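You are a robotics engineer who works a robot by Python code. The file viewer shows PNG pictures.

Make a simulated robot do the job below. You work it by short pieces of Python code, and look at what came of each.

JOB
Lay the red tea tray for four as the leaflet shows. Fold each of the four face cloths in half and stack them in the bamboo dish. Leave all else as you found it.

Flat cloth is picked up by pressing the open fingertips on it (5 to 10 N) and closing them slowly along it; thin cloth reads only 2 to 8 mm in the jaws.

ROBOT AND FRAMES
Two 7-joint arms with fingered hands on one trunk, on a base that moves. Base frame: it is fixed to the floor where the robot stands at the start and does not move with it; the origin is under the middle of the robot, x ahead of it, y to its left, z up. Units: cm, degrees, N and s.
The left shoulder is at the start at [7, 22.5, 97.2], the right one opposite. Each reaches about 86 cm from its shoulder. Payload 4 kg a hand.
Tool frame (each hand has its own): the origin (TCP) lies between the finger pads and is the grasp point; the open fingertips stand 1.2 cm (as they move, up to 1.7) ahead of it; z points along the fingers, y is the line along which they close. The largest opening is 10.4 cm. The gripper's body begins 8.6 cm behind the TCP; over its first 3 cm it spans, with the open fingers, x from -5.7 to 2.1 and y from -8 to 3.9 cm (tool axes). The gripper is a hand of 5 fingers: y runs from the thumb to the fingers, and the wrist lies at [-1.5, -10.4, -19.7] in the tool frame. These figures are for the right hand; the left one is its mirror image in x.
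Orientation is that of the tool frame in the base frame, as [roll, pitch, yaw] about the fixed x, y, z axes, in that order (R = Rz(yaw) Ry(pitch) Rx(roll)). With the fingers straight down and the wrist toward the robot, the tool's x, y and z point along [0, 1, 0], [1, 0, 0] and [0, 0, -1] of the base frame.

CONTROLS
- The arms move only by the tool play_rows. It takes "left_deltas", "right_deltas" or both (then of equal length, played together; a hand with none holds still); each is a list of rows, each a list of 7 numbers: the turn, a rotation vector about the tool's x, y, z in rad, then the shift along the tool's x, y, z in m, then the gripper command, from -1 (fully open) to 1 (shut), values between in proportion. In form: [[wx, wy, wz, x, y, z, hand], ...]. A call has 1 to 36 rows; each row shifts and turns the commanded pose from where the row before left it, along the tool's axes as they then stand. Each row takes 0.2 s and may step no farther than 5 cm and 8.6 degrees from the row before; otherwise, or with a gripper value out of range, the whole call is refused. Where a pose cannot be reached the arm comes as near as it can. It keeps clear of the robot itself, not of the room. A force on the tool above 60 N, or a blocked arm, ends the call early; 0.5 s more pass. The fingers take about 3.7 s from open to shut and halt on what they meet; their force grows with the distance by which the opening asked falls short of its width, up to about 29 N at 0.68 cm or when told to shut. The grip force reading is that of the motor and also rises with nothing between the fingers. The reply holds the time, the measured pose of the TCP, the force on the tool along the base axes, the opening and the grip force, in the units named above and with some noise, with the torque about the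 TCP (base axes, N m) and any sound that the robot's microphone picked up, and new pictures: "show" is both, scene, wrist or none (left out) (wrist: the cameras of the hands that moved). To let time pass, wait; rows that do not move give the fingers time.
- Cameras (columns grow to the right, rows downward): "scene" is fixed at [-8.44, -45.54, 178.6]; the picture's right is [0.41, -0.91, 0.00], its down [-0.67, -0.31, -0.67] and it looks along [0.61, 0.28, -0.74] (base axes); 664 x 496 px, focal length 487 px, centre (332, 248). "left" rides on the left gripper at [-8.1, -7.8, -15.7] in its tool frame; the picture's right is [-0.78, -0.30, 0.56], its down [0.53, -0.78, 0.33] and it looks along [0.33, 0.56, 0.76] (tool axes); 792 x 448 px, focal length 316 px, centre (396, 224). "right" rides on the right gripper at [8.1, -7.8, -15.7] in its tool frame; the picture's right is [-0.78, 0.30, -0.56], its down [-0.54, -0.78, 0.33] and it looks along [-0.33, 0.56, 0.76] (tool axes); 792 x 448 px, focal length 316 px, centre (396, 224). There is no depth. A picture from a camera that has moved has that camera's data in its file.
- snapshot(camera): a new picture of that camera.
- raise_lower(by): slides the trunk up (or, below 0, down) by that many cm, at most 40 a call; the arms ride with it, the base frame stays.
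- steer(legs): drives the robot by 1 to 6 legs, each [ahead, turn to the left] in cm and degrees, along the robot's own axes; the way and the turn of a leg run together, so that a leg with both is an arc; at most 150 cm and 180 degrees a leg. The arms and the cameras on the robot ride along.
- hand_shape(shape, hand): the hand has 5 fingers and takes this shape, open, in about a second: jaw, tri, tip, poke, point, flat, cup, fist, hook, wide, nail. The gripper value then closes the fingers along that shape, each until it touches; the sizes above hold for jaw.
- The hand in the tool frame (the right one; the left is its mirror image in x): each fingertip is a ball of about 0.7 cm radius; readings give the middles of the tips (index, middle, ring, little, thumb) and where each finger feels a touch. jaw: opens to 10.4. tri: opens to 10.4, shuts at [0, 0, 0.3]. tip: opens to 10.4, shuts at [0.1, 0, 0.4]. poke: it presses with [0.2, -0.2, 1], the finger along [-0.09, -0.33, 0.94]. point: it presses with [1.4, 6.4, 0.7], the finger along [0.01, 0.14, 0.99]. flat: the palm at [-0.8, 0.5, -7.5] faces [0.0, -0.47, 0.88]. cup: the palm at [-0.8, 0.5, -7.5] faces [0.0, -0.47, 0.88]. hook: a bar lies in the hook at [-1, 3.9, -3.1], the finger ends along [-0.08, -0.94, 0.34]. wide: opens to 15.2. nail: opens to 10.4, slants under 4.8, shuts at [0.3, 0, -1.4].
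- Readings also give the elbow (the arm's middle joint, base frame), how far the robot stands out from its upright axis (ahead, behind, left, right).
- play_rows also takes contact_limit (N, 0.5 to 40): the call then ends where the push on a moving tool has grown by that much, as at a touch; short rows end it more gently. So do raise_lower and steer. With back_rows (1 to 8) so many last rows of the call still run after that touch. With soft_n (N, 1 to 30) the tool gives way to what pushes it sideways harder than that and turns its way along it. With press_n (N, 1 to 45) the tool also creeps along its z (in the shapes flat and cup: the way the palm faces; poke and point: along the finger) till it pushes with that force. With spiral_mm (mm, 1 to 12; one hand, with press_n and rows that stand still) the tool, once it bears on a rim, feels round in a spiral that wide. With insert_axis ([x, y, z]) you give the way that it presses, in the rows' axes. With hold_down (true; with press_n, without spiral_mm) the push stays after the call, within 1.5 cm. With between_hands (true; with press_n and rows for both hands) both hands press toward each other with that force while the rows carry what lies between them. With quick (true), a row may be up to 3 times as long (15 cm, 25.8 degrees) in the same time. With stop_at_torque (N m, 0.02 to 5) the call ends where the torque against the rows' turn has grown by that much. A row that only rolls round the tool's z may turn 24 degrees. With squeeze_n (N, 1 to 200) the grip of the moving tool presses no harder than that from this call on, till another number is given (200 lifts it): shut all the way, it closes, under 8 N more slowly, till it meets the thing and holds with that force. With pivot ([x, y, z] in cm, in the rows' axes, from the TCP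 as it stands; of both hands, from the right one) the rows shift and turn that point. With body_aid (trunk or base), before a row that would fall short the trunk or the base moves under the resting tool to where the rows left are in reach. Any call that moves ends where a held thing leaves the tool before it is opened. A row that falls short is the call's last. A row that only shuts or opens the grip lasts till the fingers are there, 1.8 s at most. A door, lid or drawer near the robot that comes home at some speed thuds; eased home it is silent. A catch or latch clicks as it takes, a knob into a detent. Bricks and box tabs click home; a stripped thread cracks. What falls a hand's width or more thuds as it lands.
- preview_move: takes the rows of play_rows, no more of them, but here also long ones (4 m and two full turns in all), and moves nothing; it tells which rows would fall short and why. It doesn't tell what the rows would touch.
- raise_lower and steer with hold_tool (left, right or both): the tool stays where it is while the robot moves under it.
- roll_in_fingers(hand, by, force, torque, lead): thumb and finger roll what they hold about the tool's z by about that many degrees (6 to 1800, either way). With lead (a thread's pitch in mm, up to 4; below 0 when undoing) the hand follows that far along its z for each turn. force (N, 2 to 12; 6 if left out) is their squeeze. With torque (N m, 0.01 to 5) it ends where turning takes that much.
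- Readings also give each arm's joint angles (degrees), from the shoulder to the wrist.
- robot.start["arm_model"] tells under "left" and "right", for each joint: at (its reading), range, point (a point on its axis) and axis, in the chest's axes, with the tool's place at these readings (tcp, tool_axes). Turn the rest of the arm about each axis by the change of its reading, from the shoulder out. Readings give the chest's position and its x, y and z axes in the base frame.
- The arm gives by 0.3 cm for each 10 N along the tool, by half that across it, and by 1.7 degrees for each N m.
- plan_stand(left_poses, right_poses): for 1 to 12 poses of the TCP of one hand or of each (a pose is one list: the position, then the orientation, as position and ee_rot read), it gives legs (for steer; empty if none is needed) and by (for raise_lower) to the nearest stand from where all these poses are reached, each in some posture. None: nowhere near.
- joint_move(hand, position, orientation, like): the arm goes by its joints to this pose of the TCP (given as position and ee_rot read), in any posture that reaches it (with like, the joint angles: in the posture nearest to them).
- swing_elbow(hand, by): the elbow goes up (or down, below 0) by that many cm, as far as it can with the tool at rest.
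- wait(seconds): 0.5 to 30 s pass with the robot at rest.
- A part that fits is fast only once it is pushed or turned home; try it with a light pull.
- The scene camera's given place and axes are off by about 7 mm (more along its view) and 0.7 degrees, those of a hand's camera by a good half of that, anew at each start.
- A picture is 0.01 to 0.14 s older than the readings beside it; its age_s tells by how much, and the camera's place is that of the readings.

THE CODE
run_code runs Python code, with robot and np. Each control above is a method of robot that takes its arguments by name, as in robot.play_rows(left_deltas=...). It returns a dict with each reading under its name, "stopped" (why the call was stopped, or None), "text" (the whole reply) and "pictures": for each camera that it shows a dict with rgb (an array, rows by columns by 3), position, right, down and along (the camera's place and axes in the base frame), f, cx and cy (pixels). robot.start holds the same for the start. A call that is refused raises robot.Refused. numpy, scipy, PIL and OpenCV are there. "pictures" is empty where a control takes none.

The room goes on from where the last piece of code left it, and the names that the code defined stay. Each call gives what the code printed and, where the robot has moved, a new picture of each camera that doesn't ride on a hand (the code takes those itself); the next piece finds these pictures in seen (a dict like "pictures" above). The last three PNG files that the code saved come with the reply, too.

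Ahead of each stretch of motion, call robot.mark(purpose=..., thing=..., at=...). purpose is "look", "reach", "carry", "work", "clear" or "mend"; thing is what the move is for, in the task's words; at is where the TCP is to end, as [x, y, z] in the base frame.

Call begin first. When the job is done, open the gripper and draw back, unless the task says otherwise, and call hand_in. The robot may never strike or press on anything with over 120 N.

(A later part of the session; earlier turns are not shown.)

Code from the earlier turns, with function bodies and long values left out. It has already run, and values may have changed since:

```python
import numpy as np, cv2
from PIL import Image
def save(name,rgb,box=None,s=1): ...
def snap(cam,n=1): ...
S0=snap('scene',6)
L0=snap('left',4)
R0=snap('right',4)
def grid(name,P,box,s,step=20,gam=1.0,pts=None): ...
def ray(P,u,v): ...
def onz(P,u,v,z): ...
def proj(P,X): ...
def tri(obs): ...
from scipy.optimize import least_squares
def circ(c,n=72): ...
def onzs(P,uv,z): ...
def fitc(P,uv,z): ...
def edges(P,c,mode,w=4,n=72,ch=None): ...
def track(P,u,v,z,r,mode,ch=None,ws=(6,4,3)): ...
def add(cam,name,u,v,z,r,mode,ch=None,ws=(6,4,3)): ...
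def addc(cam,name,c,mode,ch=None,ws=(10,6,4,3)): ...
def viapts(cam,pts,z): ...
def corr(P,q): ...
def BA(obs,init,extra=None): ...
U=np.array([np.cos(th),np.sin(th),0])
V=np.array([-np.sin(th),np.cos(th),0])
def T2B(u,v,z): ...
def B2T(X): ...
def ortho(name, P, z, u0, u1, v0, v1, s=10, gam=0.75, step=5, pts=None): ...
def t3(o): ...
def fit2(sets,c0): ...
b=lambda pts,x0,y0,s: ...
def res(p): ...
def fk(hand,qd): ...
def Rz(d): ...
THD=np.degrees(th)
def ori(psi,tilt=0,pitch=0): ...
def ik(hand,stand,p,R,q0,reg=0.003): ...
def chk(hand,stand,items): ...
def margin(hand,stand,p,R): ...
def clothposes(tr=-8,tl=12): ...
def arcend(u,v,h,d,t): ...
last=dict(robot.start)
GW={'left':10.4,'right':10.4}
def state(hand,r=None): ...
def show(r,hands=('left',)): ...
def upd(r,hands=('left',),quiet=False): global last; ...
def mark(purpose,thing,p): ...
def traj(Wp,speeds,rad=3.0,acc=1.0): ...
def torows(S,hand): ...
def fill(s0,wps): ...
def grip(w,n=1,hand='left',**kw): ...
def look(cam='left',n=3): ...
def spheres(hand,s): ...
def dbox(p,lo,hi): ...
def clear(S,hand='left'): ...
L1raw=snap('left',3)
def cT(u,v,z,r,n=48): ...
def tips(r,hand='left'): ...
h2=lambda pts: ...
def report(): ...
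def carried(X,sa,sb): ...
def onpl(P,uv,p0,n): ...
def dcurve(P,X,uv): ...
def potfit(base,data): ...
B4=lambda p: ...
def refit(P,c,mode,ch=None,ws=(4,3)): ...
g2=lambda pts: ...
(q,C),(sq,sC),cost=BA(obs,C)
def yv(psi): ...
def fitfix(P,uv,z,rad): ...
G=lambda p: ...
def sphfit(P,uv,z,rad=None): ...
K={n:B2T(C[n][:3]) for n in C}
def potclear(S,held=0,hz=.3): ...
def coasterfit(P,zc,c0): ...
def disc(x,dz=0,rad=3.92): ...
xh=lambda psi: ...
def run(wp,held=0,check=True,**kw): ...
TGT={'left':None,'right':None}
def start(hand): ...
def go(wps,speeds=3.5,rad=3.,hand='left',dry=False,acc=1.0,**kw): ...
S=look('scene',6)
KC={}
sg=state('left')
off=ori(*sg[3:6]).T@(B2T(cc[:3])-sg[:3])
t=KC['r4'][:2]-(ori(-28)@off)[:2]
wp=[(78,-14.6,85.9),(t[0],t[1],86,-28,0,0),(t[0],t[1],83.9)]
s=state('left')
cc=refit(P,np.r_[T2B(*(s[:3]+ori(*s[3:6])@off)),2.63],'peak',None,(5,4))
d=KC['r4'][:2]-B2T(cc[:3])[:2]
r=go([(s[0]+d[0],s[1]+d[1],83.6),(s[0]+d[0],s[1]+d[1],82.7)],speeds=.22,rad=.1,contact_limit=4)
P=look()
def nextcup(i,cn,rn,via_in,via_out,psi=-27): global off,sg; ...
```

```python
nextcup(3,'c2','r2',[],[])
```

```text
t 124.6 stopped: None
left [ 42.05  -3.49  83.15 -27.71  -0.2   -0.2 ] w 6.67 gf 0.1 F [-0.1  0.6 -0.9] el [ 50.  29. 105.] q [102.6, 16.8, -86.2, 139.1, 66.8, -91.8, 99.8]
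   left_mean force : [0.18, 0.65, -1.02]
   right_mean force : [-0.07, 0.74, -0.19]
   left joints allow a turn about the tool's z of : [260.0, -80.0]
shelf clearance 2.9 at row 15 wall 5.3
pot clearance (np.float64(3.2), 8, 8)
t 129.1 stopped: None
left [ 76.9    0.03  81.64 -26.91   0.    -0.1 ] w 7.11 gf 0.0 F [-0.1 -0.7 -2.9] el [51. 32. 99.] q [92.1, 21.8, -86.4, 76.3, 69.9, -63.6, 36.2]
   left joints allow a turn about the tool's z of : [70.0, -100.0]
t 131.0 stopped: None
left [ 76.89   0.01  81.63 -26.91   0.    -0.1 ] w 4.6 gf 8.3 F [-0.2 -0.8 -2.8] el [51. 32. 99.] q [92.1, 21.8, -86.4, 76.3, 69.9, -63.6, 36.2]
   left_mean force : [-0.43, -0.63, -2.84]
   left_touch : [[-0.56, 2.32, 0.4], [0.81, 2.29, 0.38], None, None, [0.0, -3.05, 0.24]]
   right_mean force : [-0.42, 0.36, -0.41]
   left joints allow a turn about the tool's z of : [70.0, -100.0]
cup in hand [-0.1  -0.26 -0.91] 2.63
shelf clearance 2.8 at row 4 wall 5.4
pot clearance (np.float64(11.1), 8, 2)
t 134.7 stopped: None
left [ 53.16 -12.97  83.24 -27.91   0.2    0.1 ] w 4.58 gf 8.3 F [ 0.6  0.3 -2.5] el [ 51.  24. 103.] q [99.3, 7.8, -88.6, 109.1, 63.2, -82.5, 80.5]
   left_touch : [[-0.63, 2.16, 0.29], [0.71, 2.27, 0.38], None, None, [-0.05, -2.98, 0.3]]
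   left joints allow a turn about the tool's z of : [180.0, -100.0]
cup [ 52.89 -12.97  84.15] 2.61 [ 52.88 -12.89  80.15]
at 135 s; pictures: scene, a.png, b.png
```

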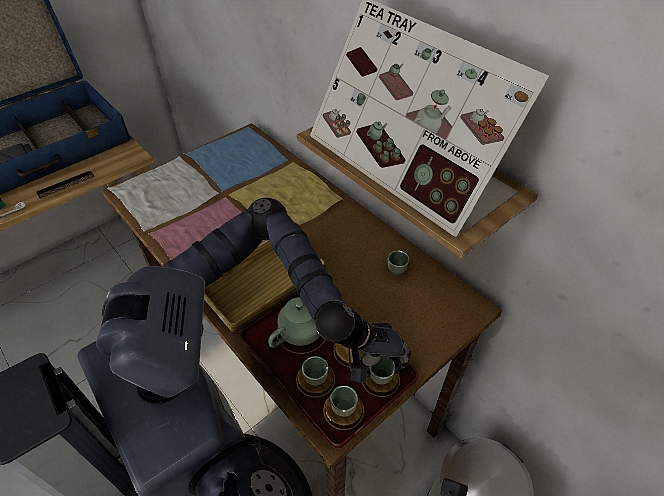

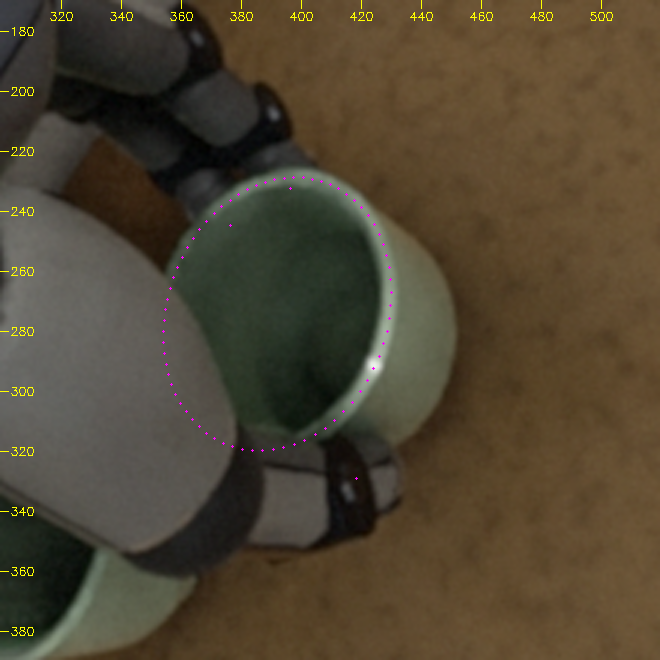

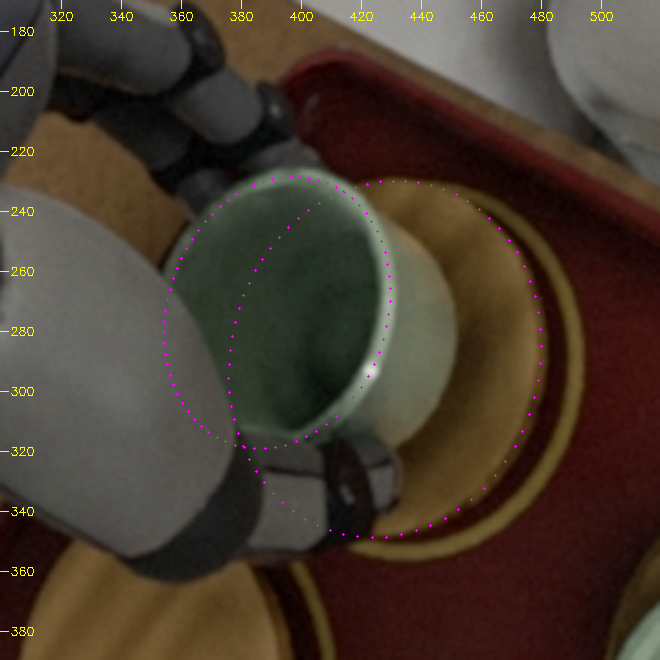

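```python
nextcup(4,'c1','r1',[],[(63,-1.5)])
```

```text
t 136.2 stopped: None
left [ 53.13 -12.93  83.19 -27.81   0.2    0.1 ] w 6.65 gf 0.1 F [ 0.8  0.  -2.2] el [ 51.  24. 103.] q [99.3, 7.8, -88.6, 109.2, 63.2, -82.5, 80.6]
   left_mean force : [0.73, -0.15, -2.33]
   right_mean force : [-0.14, -0.6, -0.57]
   left joints allow a turn about the tool's z of : [180.0, -100.0]
shelf clearance 2.8 at row 13 wall 3.3
pot clearance (np.float64(8.4), 10, 9)
t 140.4 stopped: None
left [ 79.     6.94  81.59 -26.91  -0.1   -0.2 ] w 6.97 gf 0.0 F [ 0.9 -1.  -1.6] el [49. 36. 98.] q [91.5, 29.4, -85.4, 75.7, 73.9, -61.7, 27.3]
   left joints allow a turn about the tool's z of : [70.0, -110.0]
t 142.3 stopped: None
left [ 78.99   6.93  81.62 -26.91  -0.1   -0.2 ] w 4.6 gf 8.1 F [ 0.9 -1.  -1.6] el [49. 36. 98.] q [91.5, 29.4, -85.4, 75.7, 73.9, -61.7, 27.2]
   left_mean force : [0.35, -1.35, -1.61]
   left_touch : [[-0.65, 2.36, 0.36], [0.73, 2.49, 0.27], None, None, [-0.05, -2.8, 0.24]]
   right_mean force : [0.0, -0.49, -0.46]
   left joints allow a turn about the tool's z of : [70.0, -110.0]
cup in hand [-0.06 -0.05 -0.92] 2.6
shelf clearance 2.8 at row 5 wall 3.3
pot clearance (np.float64(3.6), 17, 9)
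t 146.1 stopped: None
left [ 53.    -3.54  83.18 -27.81  -0.3   -0.  ] w 4.58 gf 8.3 F [-0.1  0.3  0.1] el [ 50.  33. 102.] q [98.1, 25.0, -87.1, 123.8, 63.6, -82.1, 77.9]
   left_touch : [[-0.77, 2.43, 0.36], [0.8, 2.49, 0.31], None, None, [0.01, -2.78, 0.3]]
   left joints allow a turn about the tool's z of : [220.0, -130.0]
cup [52.9  -3.54 84.1 ] 2.6 [52.97 -3.55 80.15]
at 146 s; pictures: scene, a.png, b.png
```

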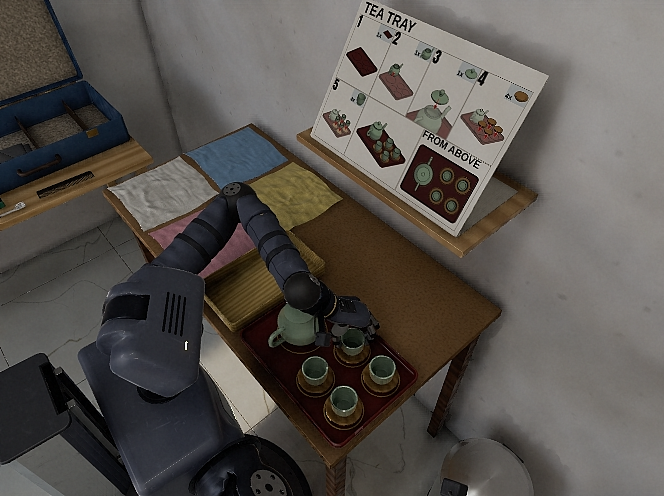

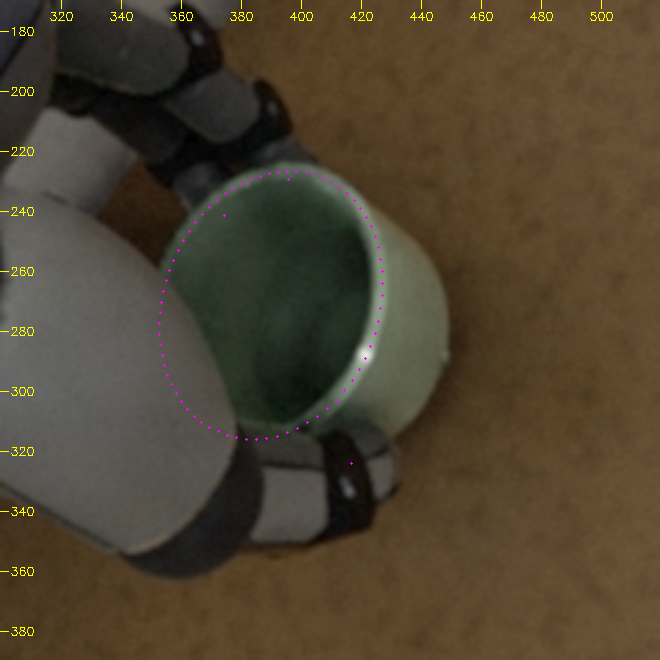

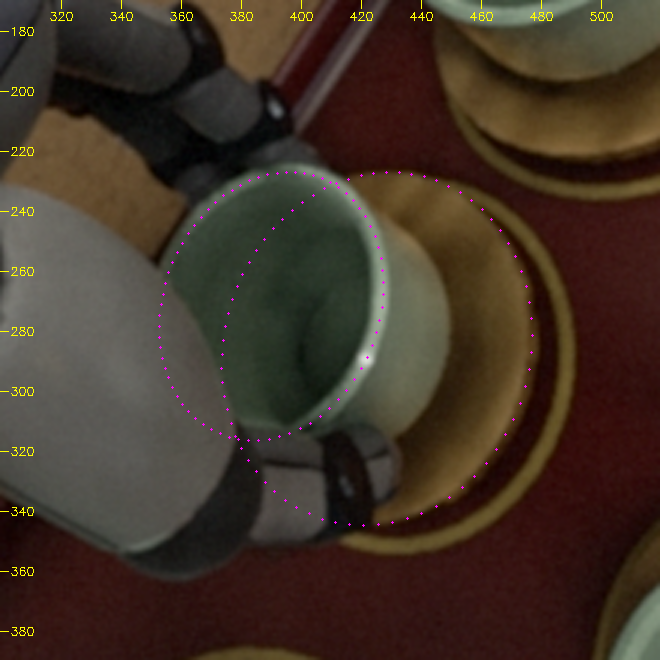

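```python
Sc=corr(S0,q['S']); Lc=corr(L0,q['L']); L1=corr(L1raw,q['L'])
ortho('a.png',S,78.2,30,92,15,95,14)
ortho('b.png',Sc,78.2,30,92,15,95,14)
ims=[ortho(None,P_,z,32,69,15,41,14,step=5) for P_,z in ((Sc,81.5),(Lc,81.5),(L1,81.5))]
Image.fromarray(np.hstack(ims)).save('c.png')
```

```text
at 146 s; pictures: a.png, b.png, c.png
```

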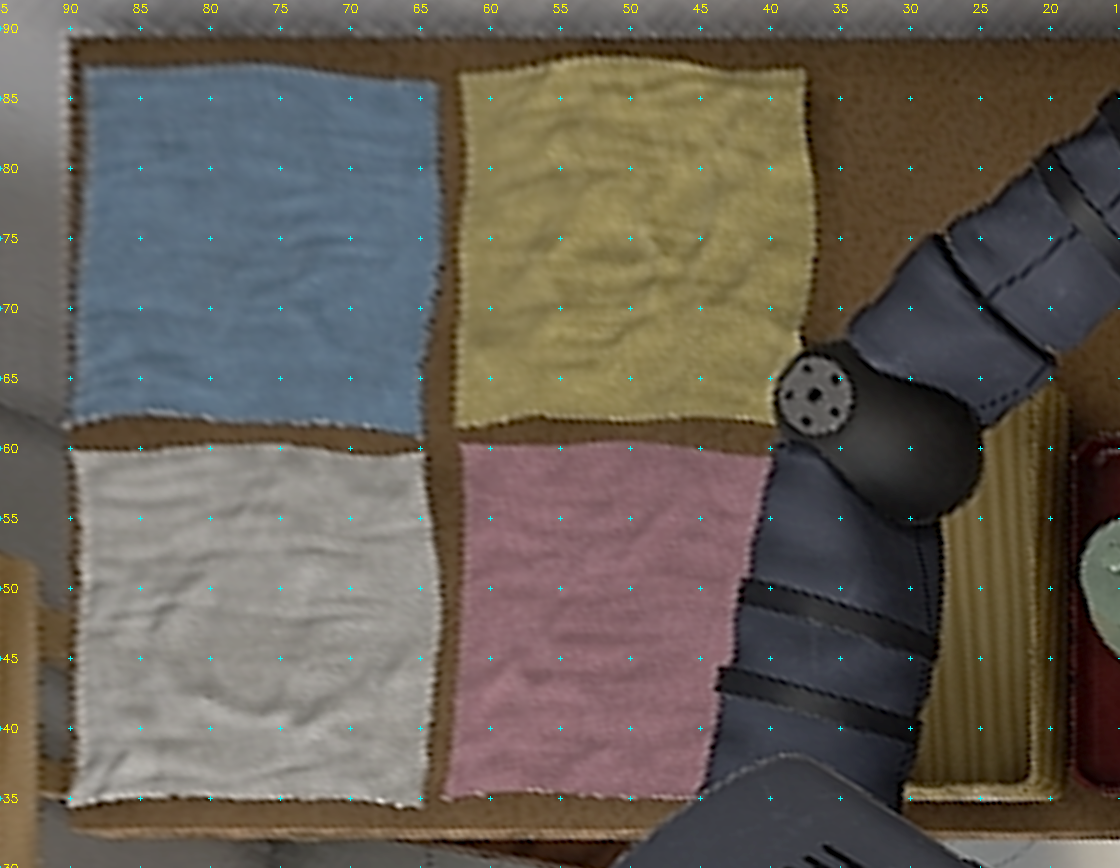

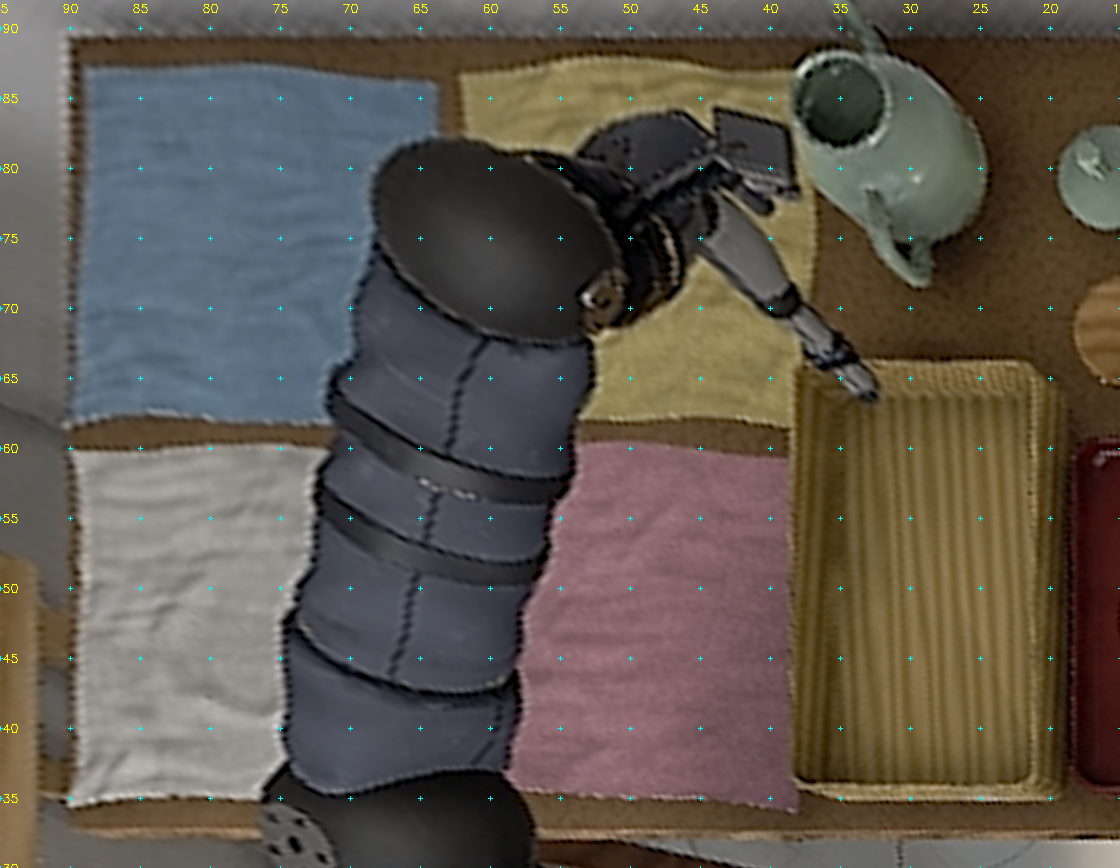

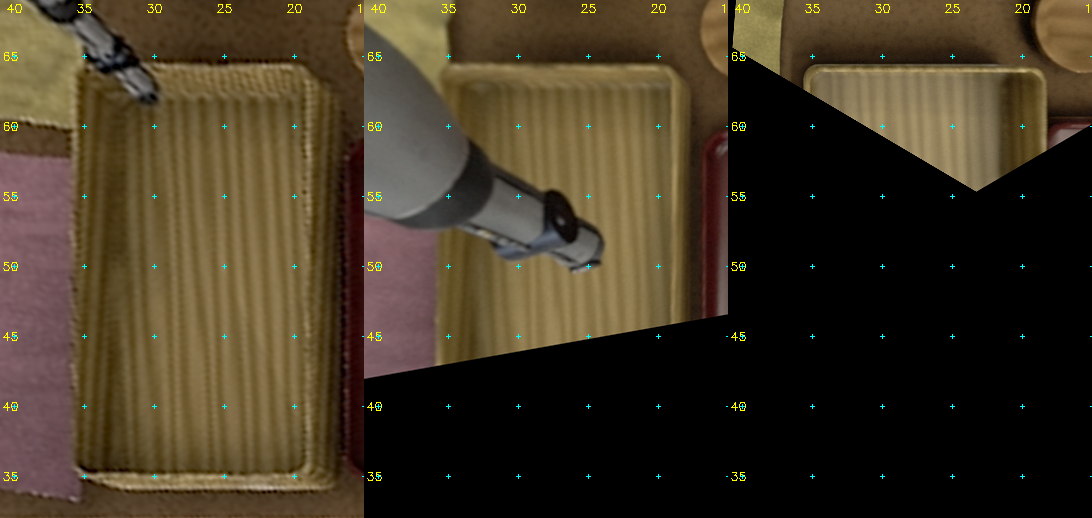

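```python
CL={'pink':[(34.1,38.0),(35.2,63.2),(60.2,62.1),(59.2,37.2)],'yellow':[(61.5,37.7),(61.6,62.5),(86.8,62.2),(87.0,37.4)],
    'white':[(34.4,64.7),(34.6,90.1),(59.9,90.0),(59.7,64.7)],'blue':[(61.0,65.0),(61.5,90.0),(87.2,89.0),(86.1,63.8)]}
def pinchpts(n,ins=3.8):
    c=np.array(CL[n]); a=(c[0]+c[1])/2; f=(c[2]+c[3])/2; d=(f-a)/np.linalg.norm(f-a)
    return a+ins*d,f-ins*d,np.degrees(np.arctan2(d[1],d[0]))
def cur_stand():
    x,y,h=last['robot x, y, heading']; cp=B2T(last['chest position']); ax=np.array(last['chest axes'][0])
    return np.array([cp[0],cp[1],np.degrees(np.arctan2(ax[1],ax[0]))-THD,cp[2]])
def emu(s,st,cur):
    s=np.array(s,float); p=Rz(cur[2]-st[2])@(s[:3]-[st[0],st[1],st[3]])+[cur[0],cur[1],cur[3]]
    return np.r_[p,s[3]+cur[2]-st[2],s[4:]]
def seq(n,tr,tl,pit=15):
    a,f,an=pinchpts(n); hd=np.linalg.norm(f-a)/2
    Rr=lambda u,v,z,ps=90,p=0:[u,v,z,ps,tr,p,0]; Ll=lambda u,v,z,ps=-90,p=0:[u,v,z,ps,tl,p,0]
    return [(Ll(*f,85,an-90),Rr(*a,85,an+90)),(Ll(*f,79,an-90),Rr(*a,79,an+90)),(Ll(*f,93,an-90),Rr(*a,93,an+90)),
            (Ll(49.6+hd,21.5,93),Rr(49.6-hd,21.5,93)),(Ll(49.6+hd,21.5,89),Rr(49.6-hd,21.5,89)),(Ll(49.6+hd,30.5,81.5,-90,-pit),Rr(49.6-hd,30.5,81.5,90,pit)),(Ll(49.6+hd,33,88,-90,-pit/2),Rr(49.6-hd,33,88,90,pit/2))]
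print(ori(90,0,15)[:,2].round(2),ori(90,-8,0)[:,2].round(2),ori(-90,10,0)[:,2].round(2))
cur=cur_stand(); print(cur)
def test(st,items):
    Ls=[start('left')]; Rs=[start('right')]
    l0=Ls[0].copy(); l0[2]=96; Ls.append(l0); Rs.append(Rs[0].copy())
    a,f,an=pinchpts('pink')
    for l,r_ in [([*f,95,-90,5,0,0],[*a,95,90,0,0,0])]+items: Ls.append(emu(l,st,cur)); Rs.append(emu(r_,st,cur))
    t=robot.preview_move(left_deltas=torows(np.array(Ls),'left'),right_deltas=torows(np.array(Rs),'right'))['text']
    return '\n'.join(x for x in t.split('\n') if 'fingertips' not in x)
for st in [(13,60,-10,97.4),(13,62,-13,104)]:
    for n,tr,tl in (('pink',0,5),('white',0,5),('yellow',-8,12),('blue',-8,12)):
        print(st,n,test(st,seq(n,tr,tl)))
```

```text
[-0.   -0.26 -0.97] [ 0.14 -0.   -0.99] [ 0.17  0.   -0.98]
[ 9.81780161  1.6882451  -4.40888306 97.52      ]
(13, 60, -10, 97.4) pink left hand would fall short: row 6, 7 (row 6: the arm would meet the robot's body; short by 1.5 cm and 0.0 degrees; another posture of the arm reaches the last pose; with body_aid the robot looks for a place from which the rows are in reach)
(13, 60, -10, 97.4) white left hand would fall short: row 6, 7 (row 6: the arm would meet the robot's body; short by 1.6 cm and 0.0 degrees; another posture of the arm reaches the last pose; with body_aid the robot looks for a place from which the rows are in reach)
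(13, 60, -10, 97.4) yellow left hand would fall short: row 6, 7 (row 6: the arm would meet the robot's body; short by 1.6 cm and 0.0 degrees; another posture of the arm reaches the last pose; with body_aid the robot looks for a place from which the rows are in reach)
(13, 60, -10, 97.4) blue left hand would fall short: row 6, 7 (row 6: the arm would meet the robot's body; short by 1.2 cm and 0.0 degrees; another posture of the arm reaches the last pose; with body_aid the robot looks for a place from which the rows are in reach)
(13, 62, -13, 104) pink left hand would fall short: row 6 (row 6: the arm would meet the robot's body; short by 0.5 cm and 0.0 degrees; another posture of the arm reaches the last pose; with body_aid the robot looks for a place from which the rows are in reach)
(13, 62, -13, 104) white left hand would fall short: row 6, 7 (row 6: the arm would meet the robot's body; short by 0.5 cm and 0.0 degrees; another posture of the arm reaches the last pose; with body_aid the robot looks for a place from which the rows are in reach)
(13, 62, -13, 104) yellow every row is in reach
(13, 62, -13, 104) blue every row is in reach
at 146 s; pictures: scene
```

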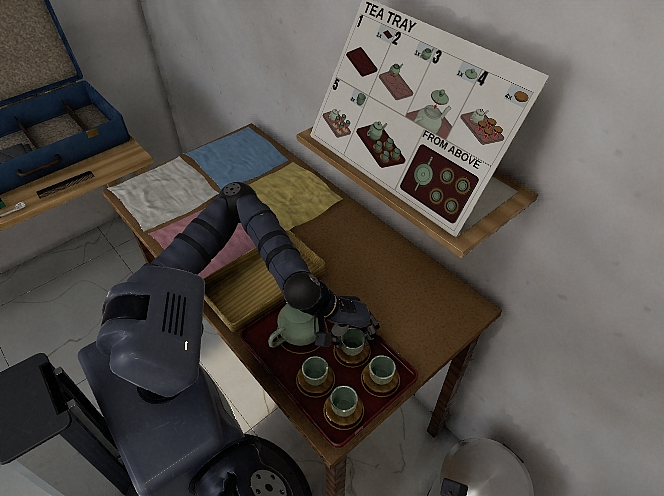

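```python
def seq(n,tr,tl,pit=15,vr=21):
    a,f,an=pinchpts(n); hd=np.linalg.norm(f-a)/2
    Rr=lambda u,v,z,ps=90,p=0:[u,v,z,ps,tr,p,0]; Ll=lambda u,v,z,ps=-90,p=0:[u,v,z,ps,tl,p,0]
    return [(Ll(*f,85,an-90),Rr(*a,85,an+90)),(Ll(*f,79,an-90),Rr(*a,79,an+90)),(Ll(*f,94,an-90),Rr(*a,94,an+90)),
            (Ll(49.6+hd,vr,94,-90,-pit*.7),Rr(49.6-hd,vr,94,90,pit*.7)),(Ll(49.6+hd,vr,89,-90,-pit*.7),Rr(49.6-hd,vr,89,90,pit*.7)),(Ll(49.6+hd,30.5,81.5,-90,-pit),Rr(49.6-hd,30.5,81.5,90,pit)),(Ll(49.6+hd,33,88,-90,-pit/2),Rr(49.6-hd,33,88,90,pit/2))]
import re
for st in [(13,58,-10,97.4),(13,60,-13,97.4),(11,60,-13,97.4),(13,62,-15,97.4),(13,56,-7,97.4),(13,58,-10,104),(13,60,-13,104),(13,62,-16,104),(12,58,-13,104),(13,56,-10,104)]:
    res=[]
    for n,tr,tl in (('pink',0,5),('white',0,5),('yellow',-8,12),('blue',-8,12)):
        t=test(st,seq(n,tr,tl)); res.append('ok' if t.startswith('every') else n+': '+re.sub(r'; another.*|; with.*','',t).replace('would fall short','').replace('\n',' | '))
    print(st,res)
```

```text
(13, 58, -10, 97.4) ['ok', 'ok', 'ok', 'ok']
(13, 60, -13, 97.4) ['ok', 'ok', 'ok', 'ok']
(11, 60, -13, 97.4) ['ok', 'ok', 'ok', "blue: right hand : row 5 (row 5: the arm would meet the robot's body; short by 3.1 cm and 0.0 degrees"]
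(13, 62, -15, 97.4) ['ok', 'ok', 'ok', 'ok']
(13, 56, -7, 97.4) ['ok', 'ok', 'ok', 'ok']
(13, 58, -10, 104) ['ok', 'ok', 'ok', 'ok']
(13, 60, -13, 104) ['ok', 'ok', 'ok', 'ok']
(13, 62, -16, 104) ['ok', 'ok', 'ok', 'ok']
(12, 58, -13, 104) ['ok', 'ok', 'ok', "blue: right hand : row 5 (row 5: the arm would meet the robot's body; short by 4.8 cm and 0.0 degrees"]
(13, 56, -10, 104) ['ok', 'ok', 'ok', 'ok']
at 146 s; pictures: scene
```

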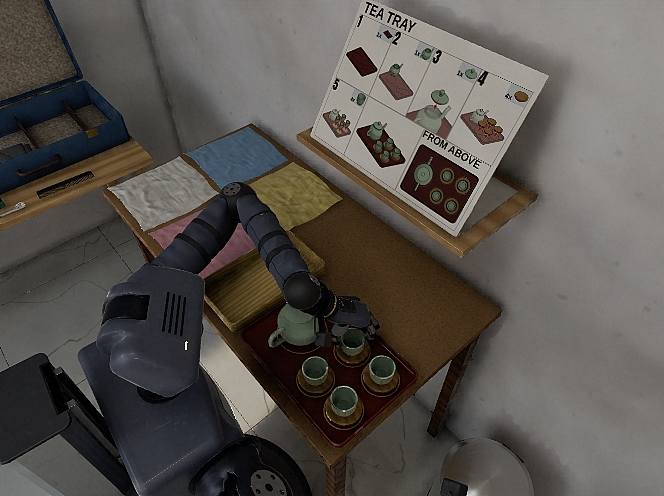

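```python
def go2(wl,wr,speeds=3.5,rad=3.,dry=False,acc=1.0,**kw):
    S=traj(np.hstack([fill(start('left'),wl),fill(start('right'),wr)]),speeds,rad,acc)
    rl,rr=torows(S[:,:7],'left'),torows(S[:,7:],'right')
    if dry:
        t=robot.preview_move(left_deltas=rl[:36],right_deltas=rr[:36])['text']
        print(len(rl),'\n'.join(x for x in t.split('\n') if 'fingertips' not in x)); clear(S[:,:7],'left'); clear(S[:,7:],'right'); return S,t.startswith('every')
    for i in range(0,len(rl),36):
        r=robot.play_rows(left_deltas=rl[i:i+36],right_deltas=rr[i:i+36],**kw); j=min(i+36,len(rl)); GW['left'],GW['right']=S[j][6],S[j][13]
        upd(r,('left','right'))
        if r['stopped']: break
    bad=r['stopped'] or 'press_n' in kw
    TGT['left']=None if bad else S[-1,:7].copy(); TGT['right']=None if bad else S[-1,7:].copy()
    return r
ST=(13.5,59,-11,cur[3]); a,f,an=pinchpts('pink')
tl_=emu([*f,95,an-90,5,0,6],ST,cur); tr_=emu([*a,95,an+90,0,0,6],ST,cur); print(tl_.round(1),tr_.round(1))
s=start('left'); sr=start('right')
mark('clear','cup 4',tl_)
r=grip(6.6,1)
wl=[(s[0],s[1],89,-30,0,0,7),(tl_[0]+.5,-4,94,-55,3,0,8.5),(*tl_[:6],10.4)]
wr=[(42,-44,95.5,8,0,0,10),(38,-26,96,52,0,0,8),tuple(tr_)]
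kw=dict(speeds=[2.5,3.6,3.6],rad=[3,6])
S_,ok=go2(wl,wr,dry=True,**kw); potclear(S_[:,:7]); assert ok
r=go2(wl,wr,**kw); print(r['stands out'])
```

```text
[ 53.   -2.6  95.  -85.6   5.    0.    6. ] [35.6 -3.9 95.  94.4  0.   0.   6. ]
t 147.6 stopped: None
left [ 53.    -3.54  83.22 -27.81  -0.3   -0.  ] w 6.76 gf 0.1 F [-0.2  0.2  0.6] el [ 50.  33. 102.] q [98.1, 25.0, -87.1, 123.8, 63.7, -82.1, 77.9]
   left_mean force : [-0.07, 0.26, 0.43]
   right_mean force : [-0.21, -0.63, -0.65]
   left joints allow a turn about the tool's z of : [220.0, -130.0]
19 every row is in reach
shelf clearance 9.8 at row 19 wall 28.9
shelf clearance 23.7 at row 12 wall 40.6
pot clearance (np.float64(3.5), 0, 9)
t 151.8 stopped: None
left [ 52.93  -2.55  94.97 -85.91   5.     0.1 ] w 9.68 gf 0.1 F [ 1.1  0.2 -1.8] el [ 49.  36. 103.] q [98.8, 30.1, -68.4, 108.1, 101.5, -74.9, -0.8]
right [35.58 -3.88 95.02 94.29 -0.1   0.1 ] w 6.05 gf 0.1 F [ 0.  -0.1 -0.2] el [ 28. -43. 118.] q [-33.2, 137.1, 69.8, 132.6, 150.4, -46.8, -27.9]
   left joints allow a turn about the tool's z of : [150.0, -100.0]
   right joints allow a turn about the tool's z of : [70.0, -40.0]
[49.0, 27.0, 45.0, 51.0]
at 152 s; pictures: scene
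```

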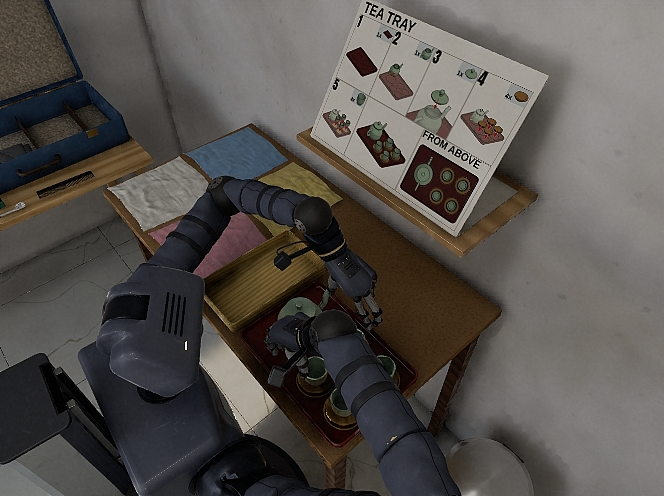

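```python
def onv(P,u,v,vv): return B2T(onpl(P,(u,v),vv*V,V)).round(1)
def onu(P,u,v,uu): return B2T(onpl(P,(u,v),uu*U,U)).round(1)
for zb in (78,72,66):
    p0=B2T(onz(Sc,129,139,zb)); print(zb,'box bottom',p0.round(1),'top front',onv(Sc,121,114,p0[1]),'top back',onu(Sc,83,80,p0[0]),'lid',onu(Sc,45,0,p0[0]),'bench',B2T(onz(Sc,152,159,zb)).round(1))
cur=cur_stand(); d=np.array(ST[:2])-cur[:2]; hd=np.degrees(np.arctan2(d[1],d[0])); legs=[[0,float(hd-cur[2])],[float(np.linalg.norm(d)),0],[0,float(ST[2]-hd)]]; print(legs)
def test2(st,items):
    Ls=[start('left')]; Rs=[start('right')]
    for l,r_ in items: Ls.append(emu(l,st,cur)); Rs.append(emu(r_,st,cur))
    t=robot.preview_move(left_deltas=torows(np.array(Ls),'left'),right_deltas=torows(np.array(Rs),'right'))['text']
    return '\n'.join(x for x in t.split('\n') if 'fingertips' not in x)
print(test2(ST,seq('pink',0,5)+seq('white',0,5)))
print(test2(ST,seq('pink',0,5)+seq('yellow',-8,12)))
print(test2(ST,seq('pink',0,5)+seq('blue',-8,12)))
```

```text
78 box bottom [ 51.4 110.2  78. ] top front [ 51.8 110.2  87.9] top back [ 51.4 142.   87.3] lid [ 51.4 149.3 113.4] bench [52.2 94.4 78. ]
72 box bottom [ 53.8 119.5  72. ] top front [ 54.3 119.5  82.4] top back [ 53.8 153.2  81.8] lid [ 53.8 160.9 109.5] bench [ 54.6 102.7  72. ]
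66 box bottom [ 56.3 128.7  66. ] top front [ 56.7 128.7  77. ] top back [ 56.3 164.3  76.4] lid [ 56.3 172.5 105.6] bench [ 57.1 111.   66. ]
[[0, 90.73115574761633], [57.394027200398554, 0], [0, -97.32728393468697]]
right hand would fall short: row 8, 9, 10, 11 (row 8: joint 1, 2 at its end (1 is at the shoulder); short by 23.1 cm and 4.0 degrees; another posture of the arm reaches the last pose; with body_aid the robot looks for a place from which the rows are in reach)
right hand would fall short: row 8, 9, 10, 11 (row 8: joint 1, 2 at its end (1 is at the shoulder); short by 5.5 cm and 2.0 degrees; another posture of the arm reaches the last pose; with body_aid the robot looks for a place from which the rows are in reach)
right hand would fall short: row 8, 9, 10, 11 (row 8: joint 1, 2 at its end (1 is at the shoulder); short by 29.2 cm and 6.0 degrees; another posture of the arm reaches the last pose; with body_aid the robot looks for a place from which the rows are in reach)
at 154 s; pictures: scene
```

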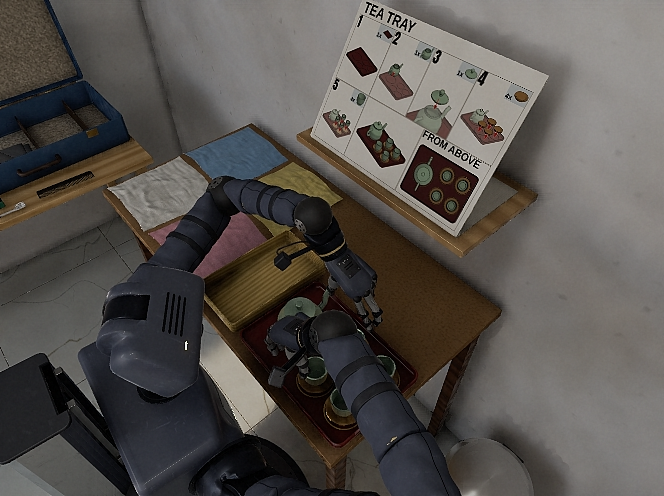

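```python
mark('reach','face cloths',(56.3,50,95))
r=upd(robot.steer(legs=legs),('left','right')); TGT['left']=TGT['right']=None
cur=cur_stand(); print(cur)
PL=look('left'); PR=look('right'); S=look('scene',6)
grid('a.png',PL,(0,0,792,448),1.5,step=40,gam=.8); grid('b.png',PR,(0,0,792,448),1.5,step=40,gam=.8)
grid('c.png',S,(230,270,430,455),5,gam=.75)
```

```text
t 161.3 stopped: stopped in leg 1: the robot was blocked (the scanner: something stands in the base's way); the commanded pose is now the measured one
left [ 38.13  34.51  94.92 -31.01   5.     0.  ] w 9.71 gf 0.0 F [ 0.8  1.3 -2.3] el [  4.  53. 103.] q [98.7, 30.1, -68.4, 108.2, 101.4, -74.9, -0.7]
right [ 29.27  19.59  94.97 149.49  -0.1    0.  ] w 6.07 gf 0.1 F [-0.9  0.   0.8] el [ 57.  -9. 118.] q [-33.5, 137.1, 69.8, 132.5, 150.5, -46.8, -28.5]
   stops so far : 1
   stopped in leg 1 : the robot was blocked (the scanner: something stands in the base's way); the commanded pose is now the measured one
[ 9.81441191  1.71968567 50.43601491 97.47      ]
at 163 s; pictures: scene, a.png, b.png, c.png
```

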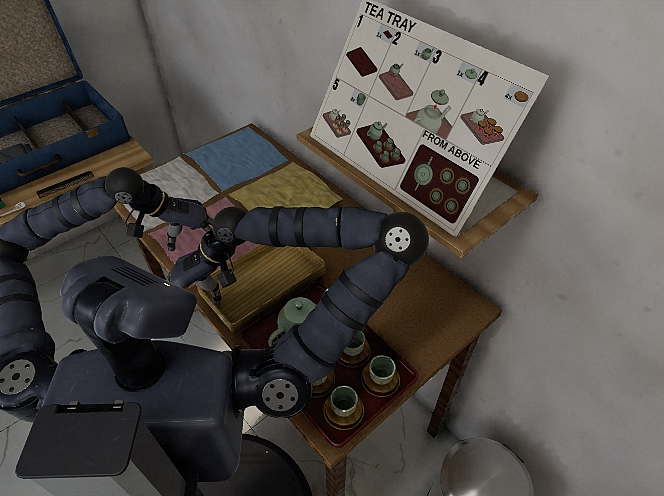

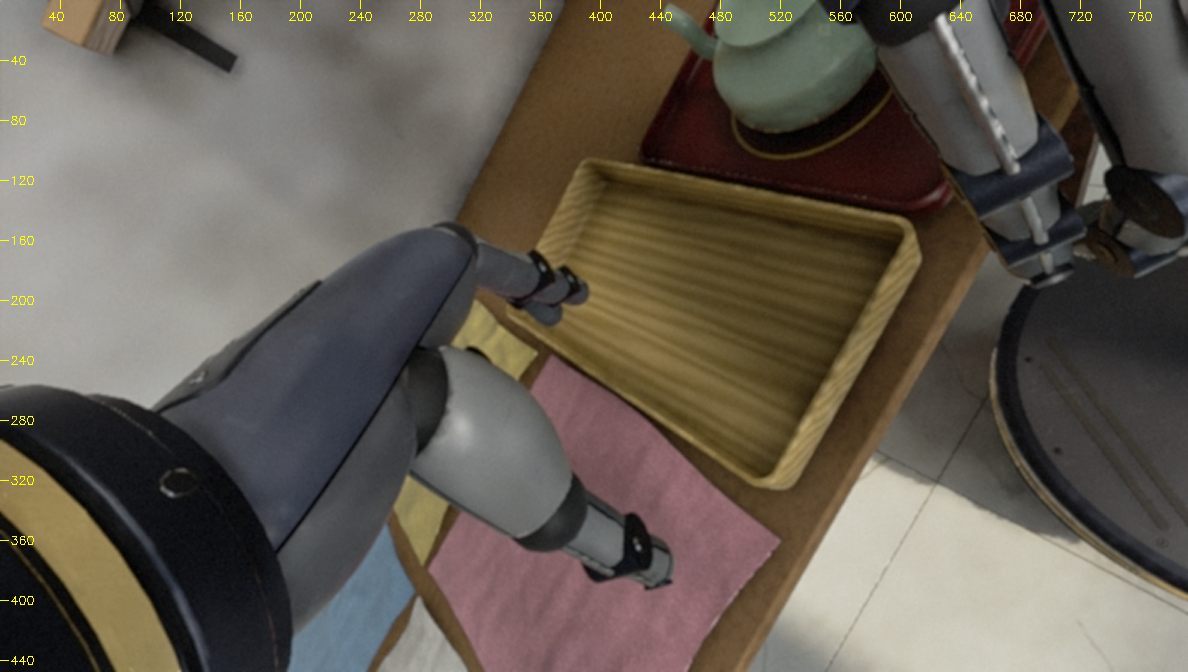

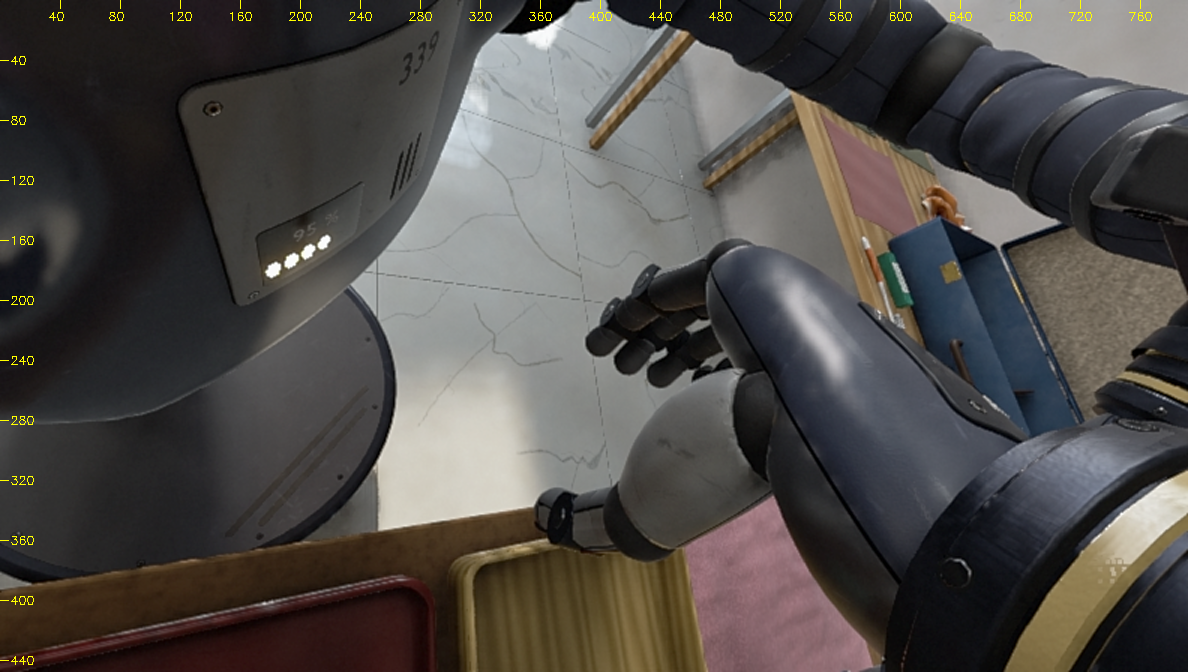

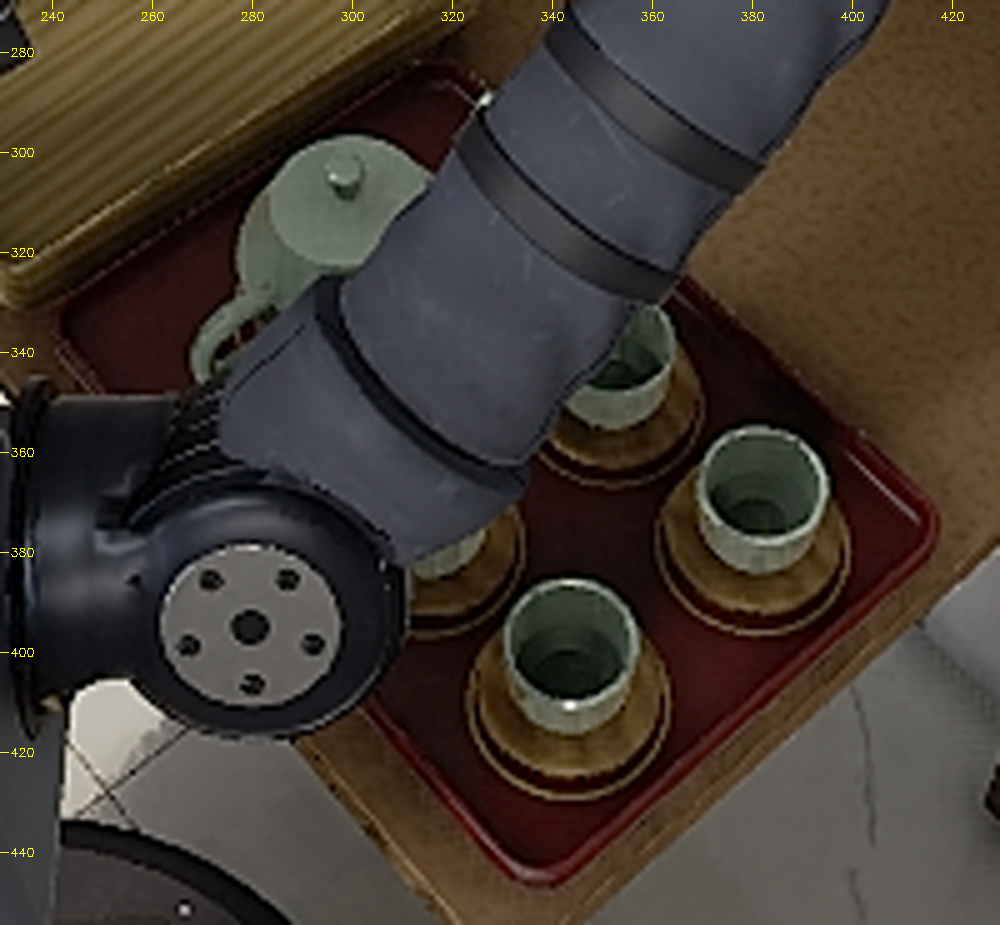

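```python
print(last['text'])
eR=np.array([(352,285),(378,320),(393,370),(393,420),(375,465),(335,510),(290,540)])/1.5
eL=np.array([(1030,285),(1000,340),(997,400),(1020,465),(1070,525),(1130,570),(1180,595)])/1.5
eS=np.array([(244,434),(262,437),(280,448),(295,465),(303,483)])
for z in (10,15,20,25,30,35,40):
    X=np.vstack([B2T(onzs(P_,e,z))[:,:2] for P_,e in ((PR,eR),(PL,eL),(S,eS))])
    so=least_squares(lambda p:np.linalg.norm(X-p[:2],axis=1)-p[2],[10,2,25]); print(z,so.x.round(1),np.sqrt(np.mean(so.fun**2)).round(2))
grid('a.png',S,(0,250,400,496),3,gam=.55)
grid('b.png',PL,(560,0,792,448),3,gam=.55)
Rc=corr(R0,q['R']); grid('c.png',Rc,(0,280,300,448),4,gam=.55)
```

```text
time: 161.3
left_position: [49.03, 15.52, 94.92]
left_ee_rot: [-180.0, -5.0, 34.4]
left_force: [1.3, 0.8, -2.3]
left_wrist_torque: [-0.53, 0.27, -0.05]
left_width: 9.71
left_grasp_force: 0.0
left_shape: tri
left_fingertips: [[-0.96, 5.92, 0.28], [0.89, 5.9, 0.45], [2.49, -0.69, -5.44], [3.69, -0.75, -6.17], [0.03, -5.89, 0.15]]
left_joint angles: [98.7, 30.1, -68.4, 108.2, 101.4, -74.9, -0.7]
left_elbow: [25.7, 46.9, 102.7]
right_position: [34.77, 5.63, 94.97]
right_ee_rot: [-180.0, 0.1, -145.1]
right_force: [-0.8, 0.4, 0.8]
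right_wrist_torque: [-0.26, -0.2, -0.02]
right_width: 6.07
right_grasp_force: 0.1
right_shape: jaw
right_fingertips: [[0.65, 3.68, 0.37], [-1.09, 3.72, 0.41], [-2.7, 3.77, -0.02], [-4.33, 4.03, -1.27], [-0.06, -3.76, 0.29]]
right_joint angles: [-33.5, 137.1, 69.8, 132.5, 150.5, -46.8, -28.5]
right_elbow: [48.1, -32.3, 118.3]
trunk travel left (down, up): [-47.0, 47.0]
robot x, y, heading: [9.94, -2.61, 26.1]
stands out: [49.0, 27.0, 45.0, 51.0]
chest position: [9.64, -2.52, 97.47]
chest axes: [[0.9, 0.436, -0.0001], [-0.436, 0.9, 0.0], [0.0001, 0.0, 1.0]]
stops so far: 1
stopped in leg 1: the robot was blocked (the scanner: something stands in the base's way); the commanded pose is now the measured one
10 [ 6.7 -0.6 31.4] 1.85
15 [ 7.8  0.6 29.4] 1.2
20 [ 9.   1.8 27.5] 0.6
25 [10.1  2.9 25.6] 0.41
30 [11.2  3.9 23.9] 0.89
35 [12.2  4.7 22.3] 1.49
40 [13.2  5.4 20.9] 2.1
at 163 s; pictures: a.png, b.png, c.png
```

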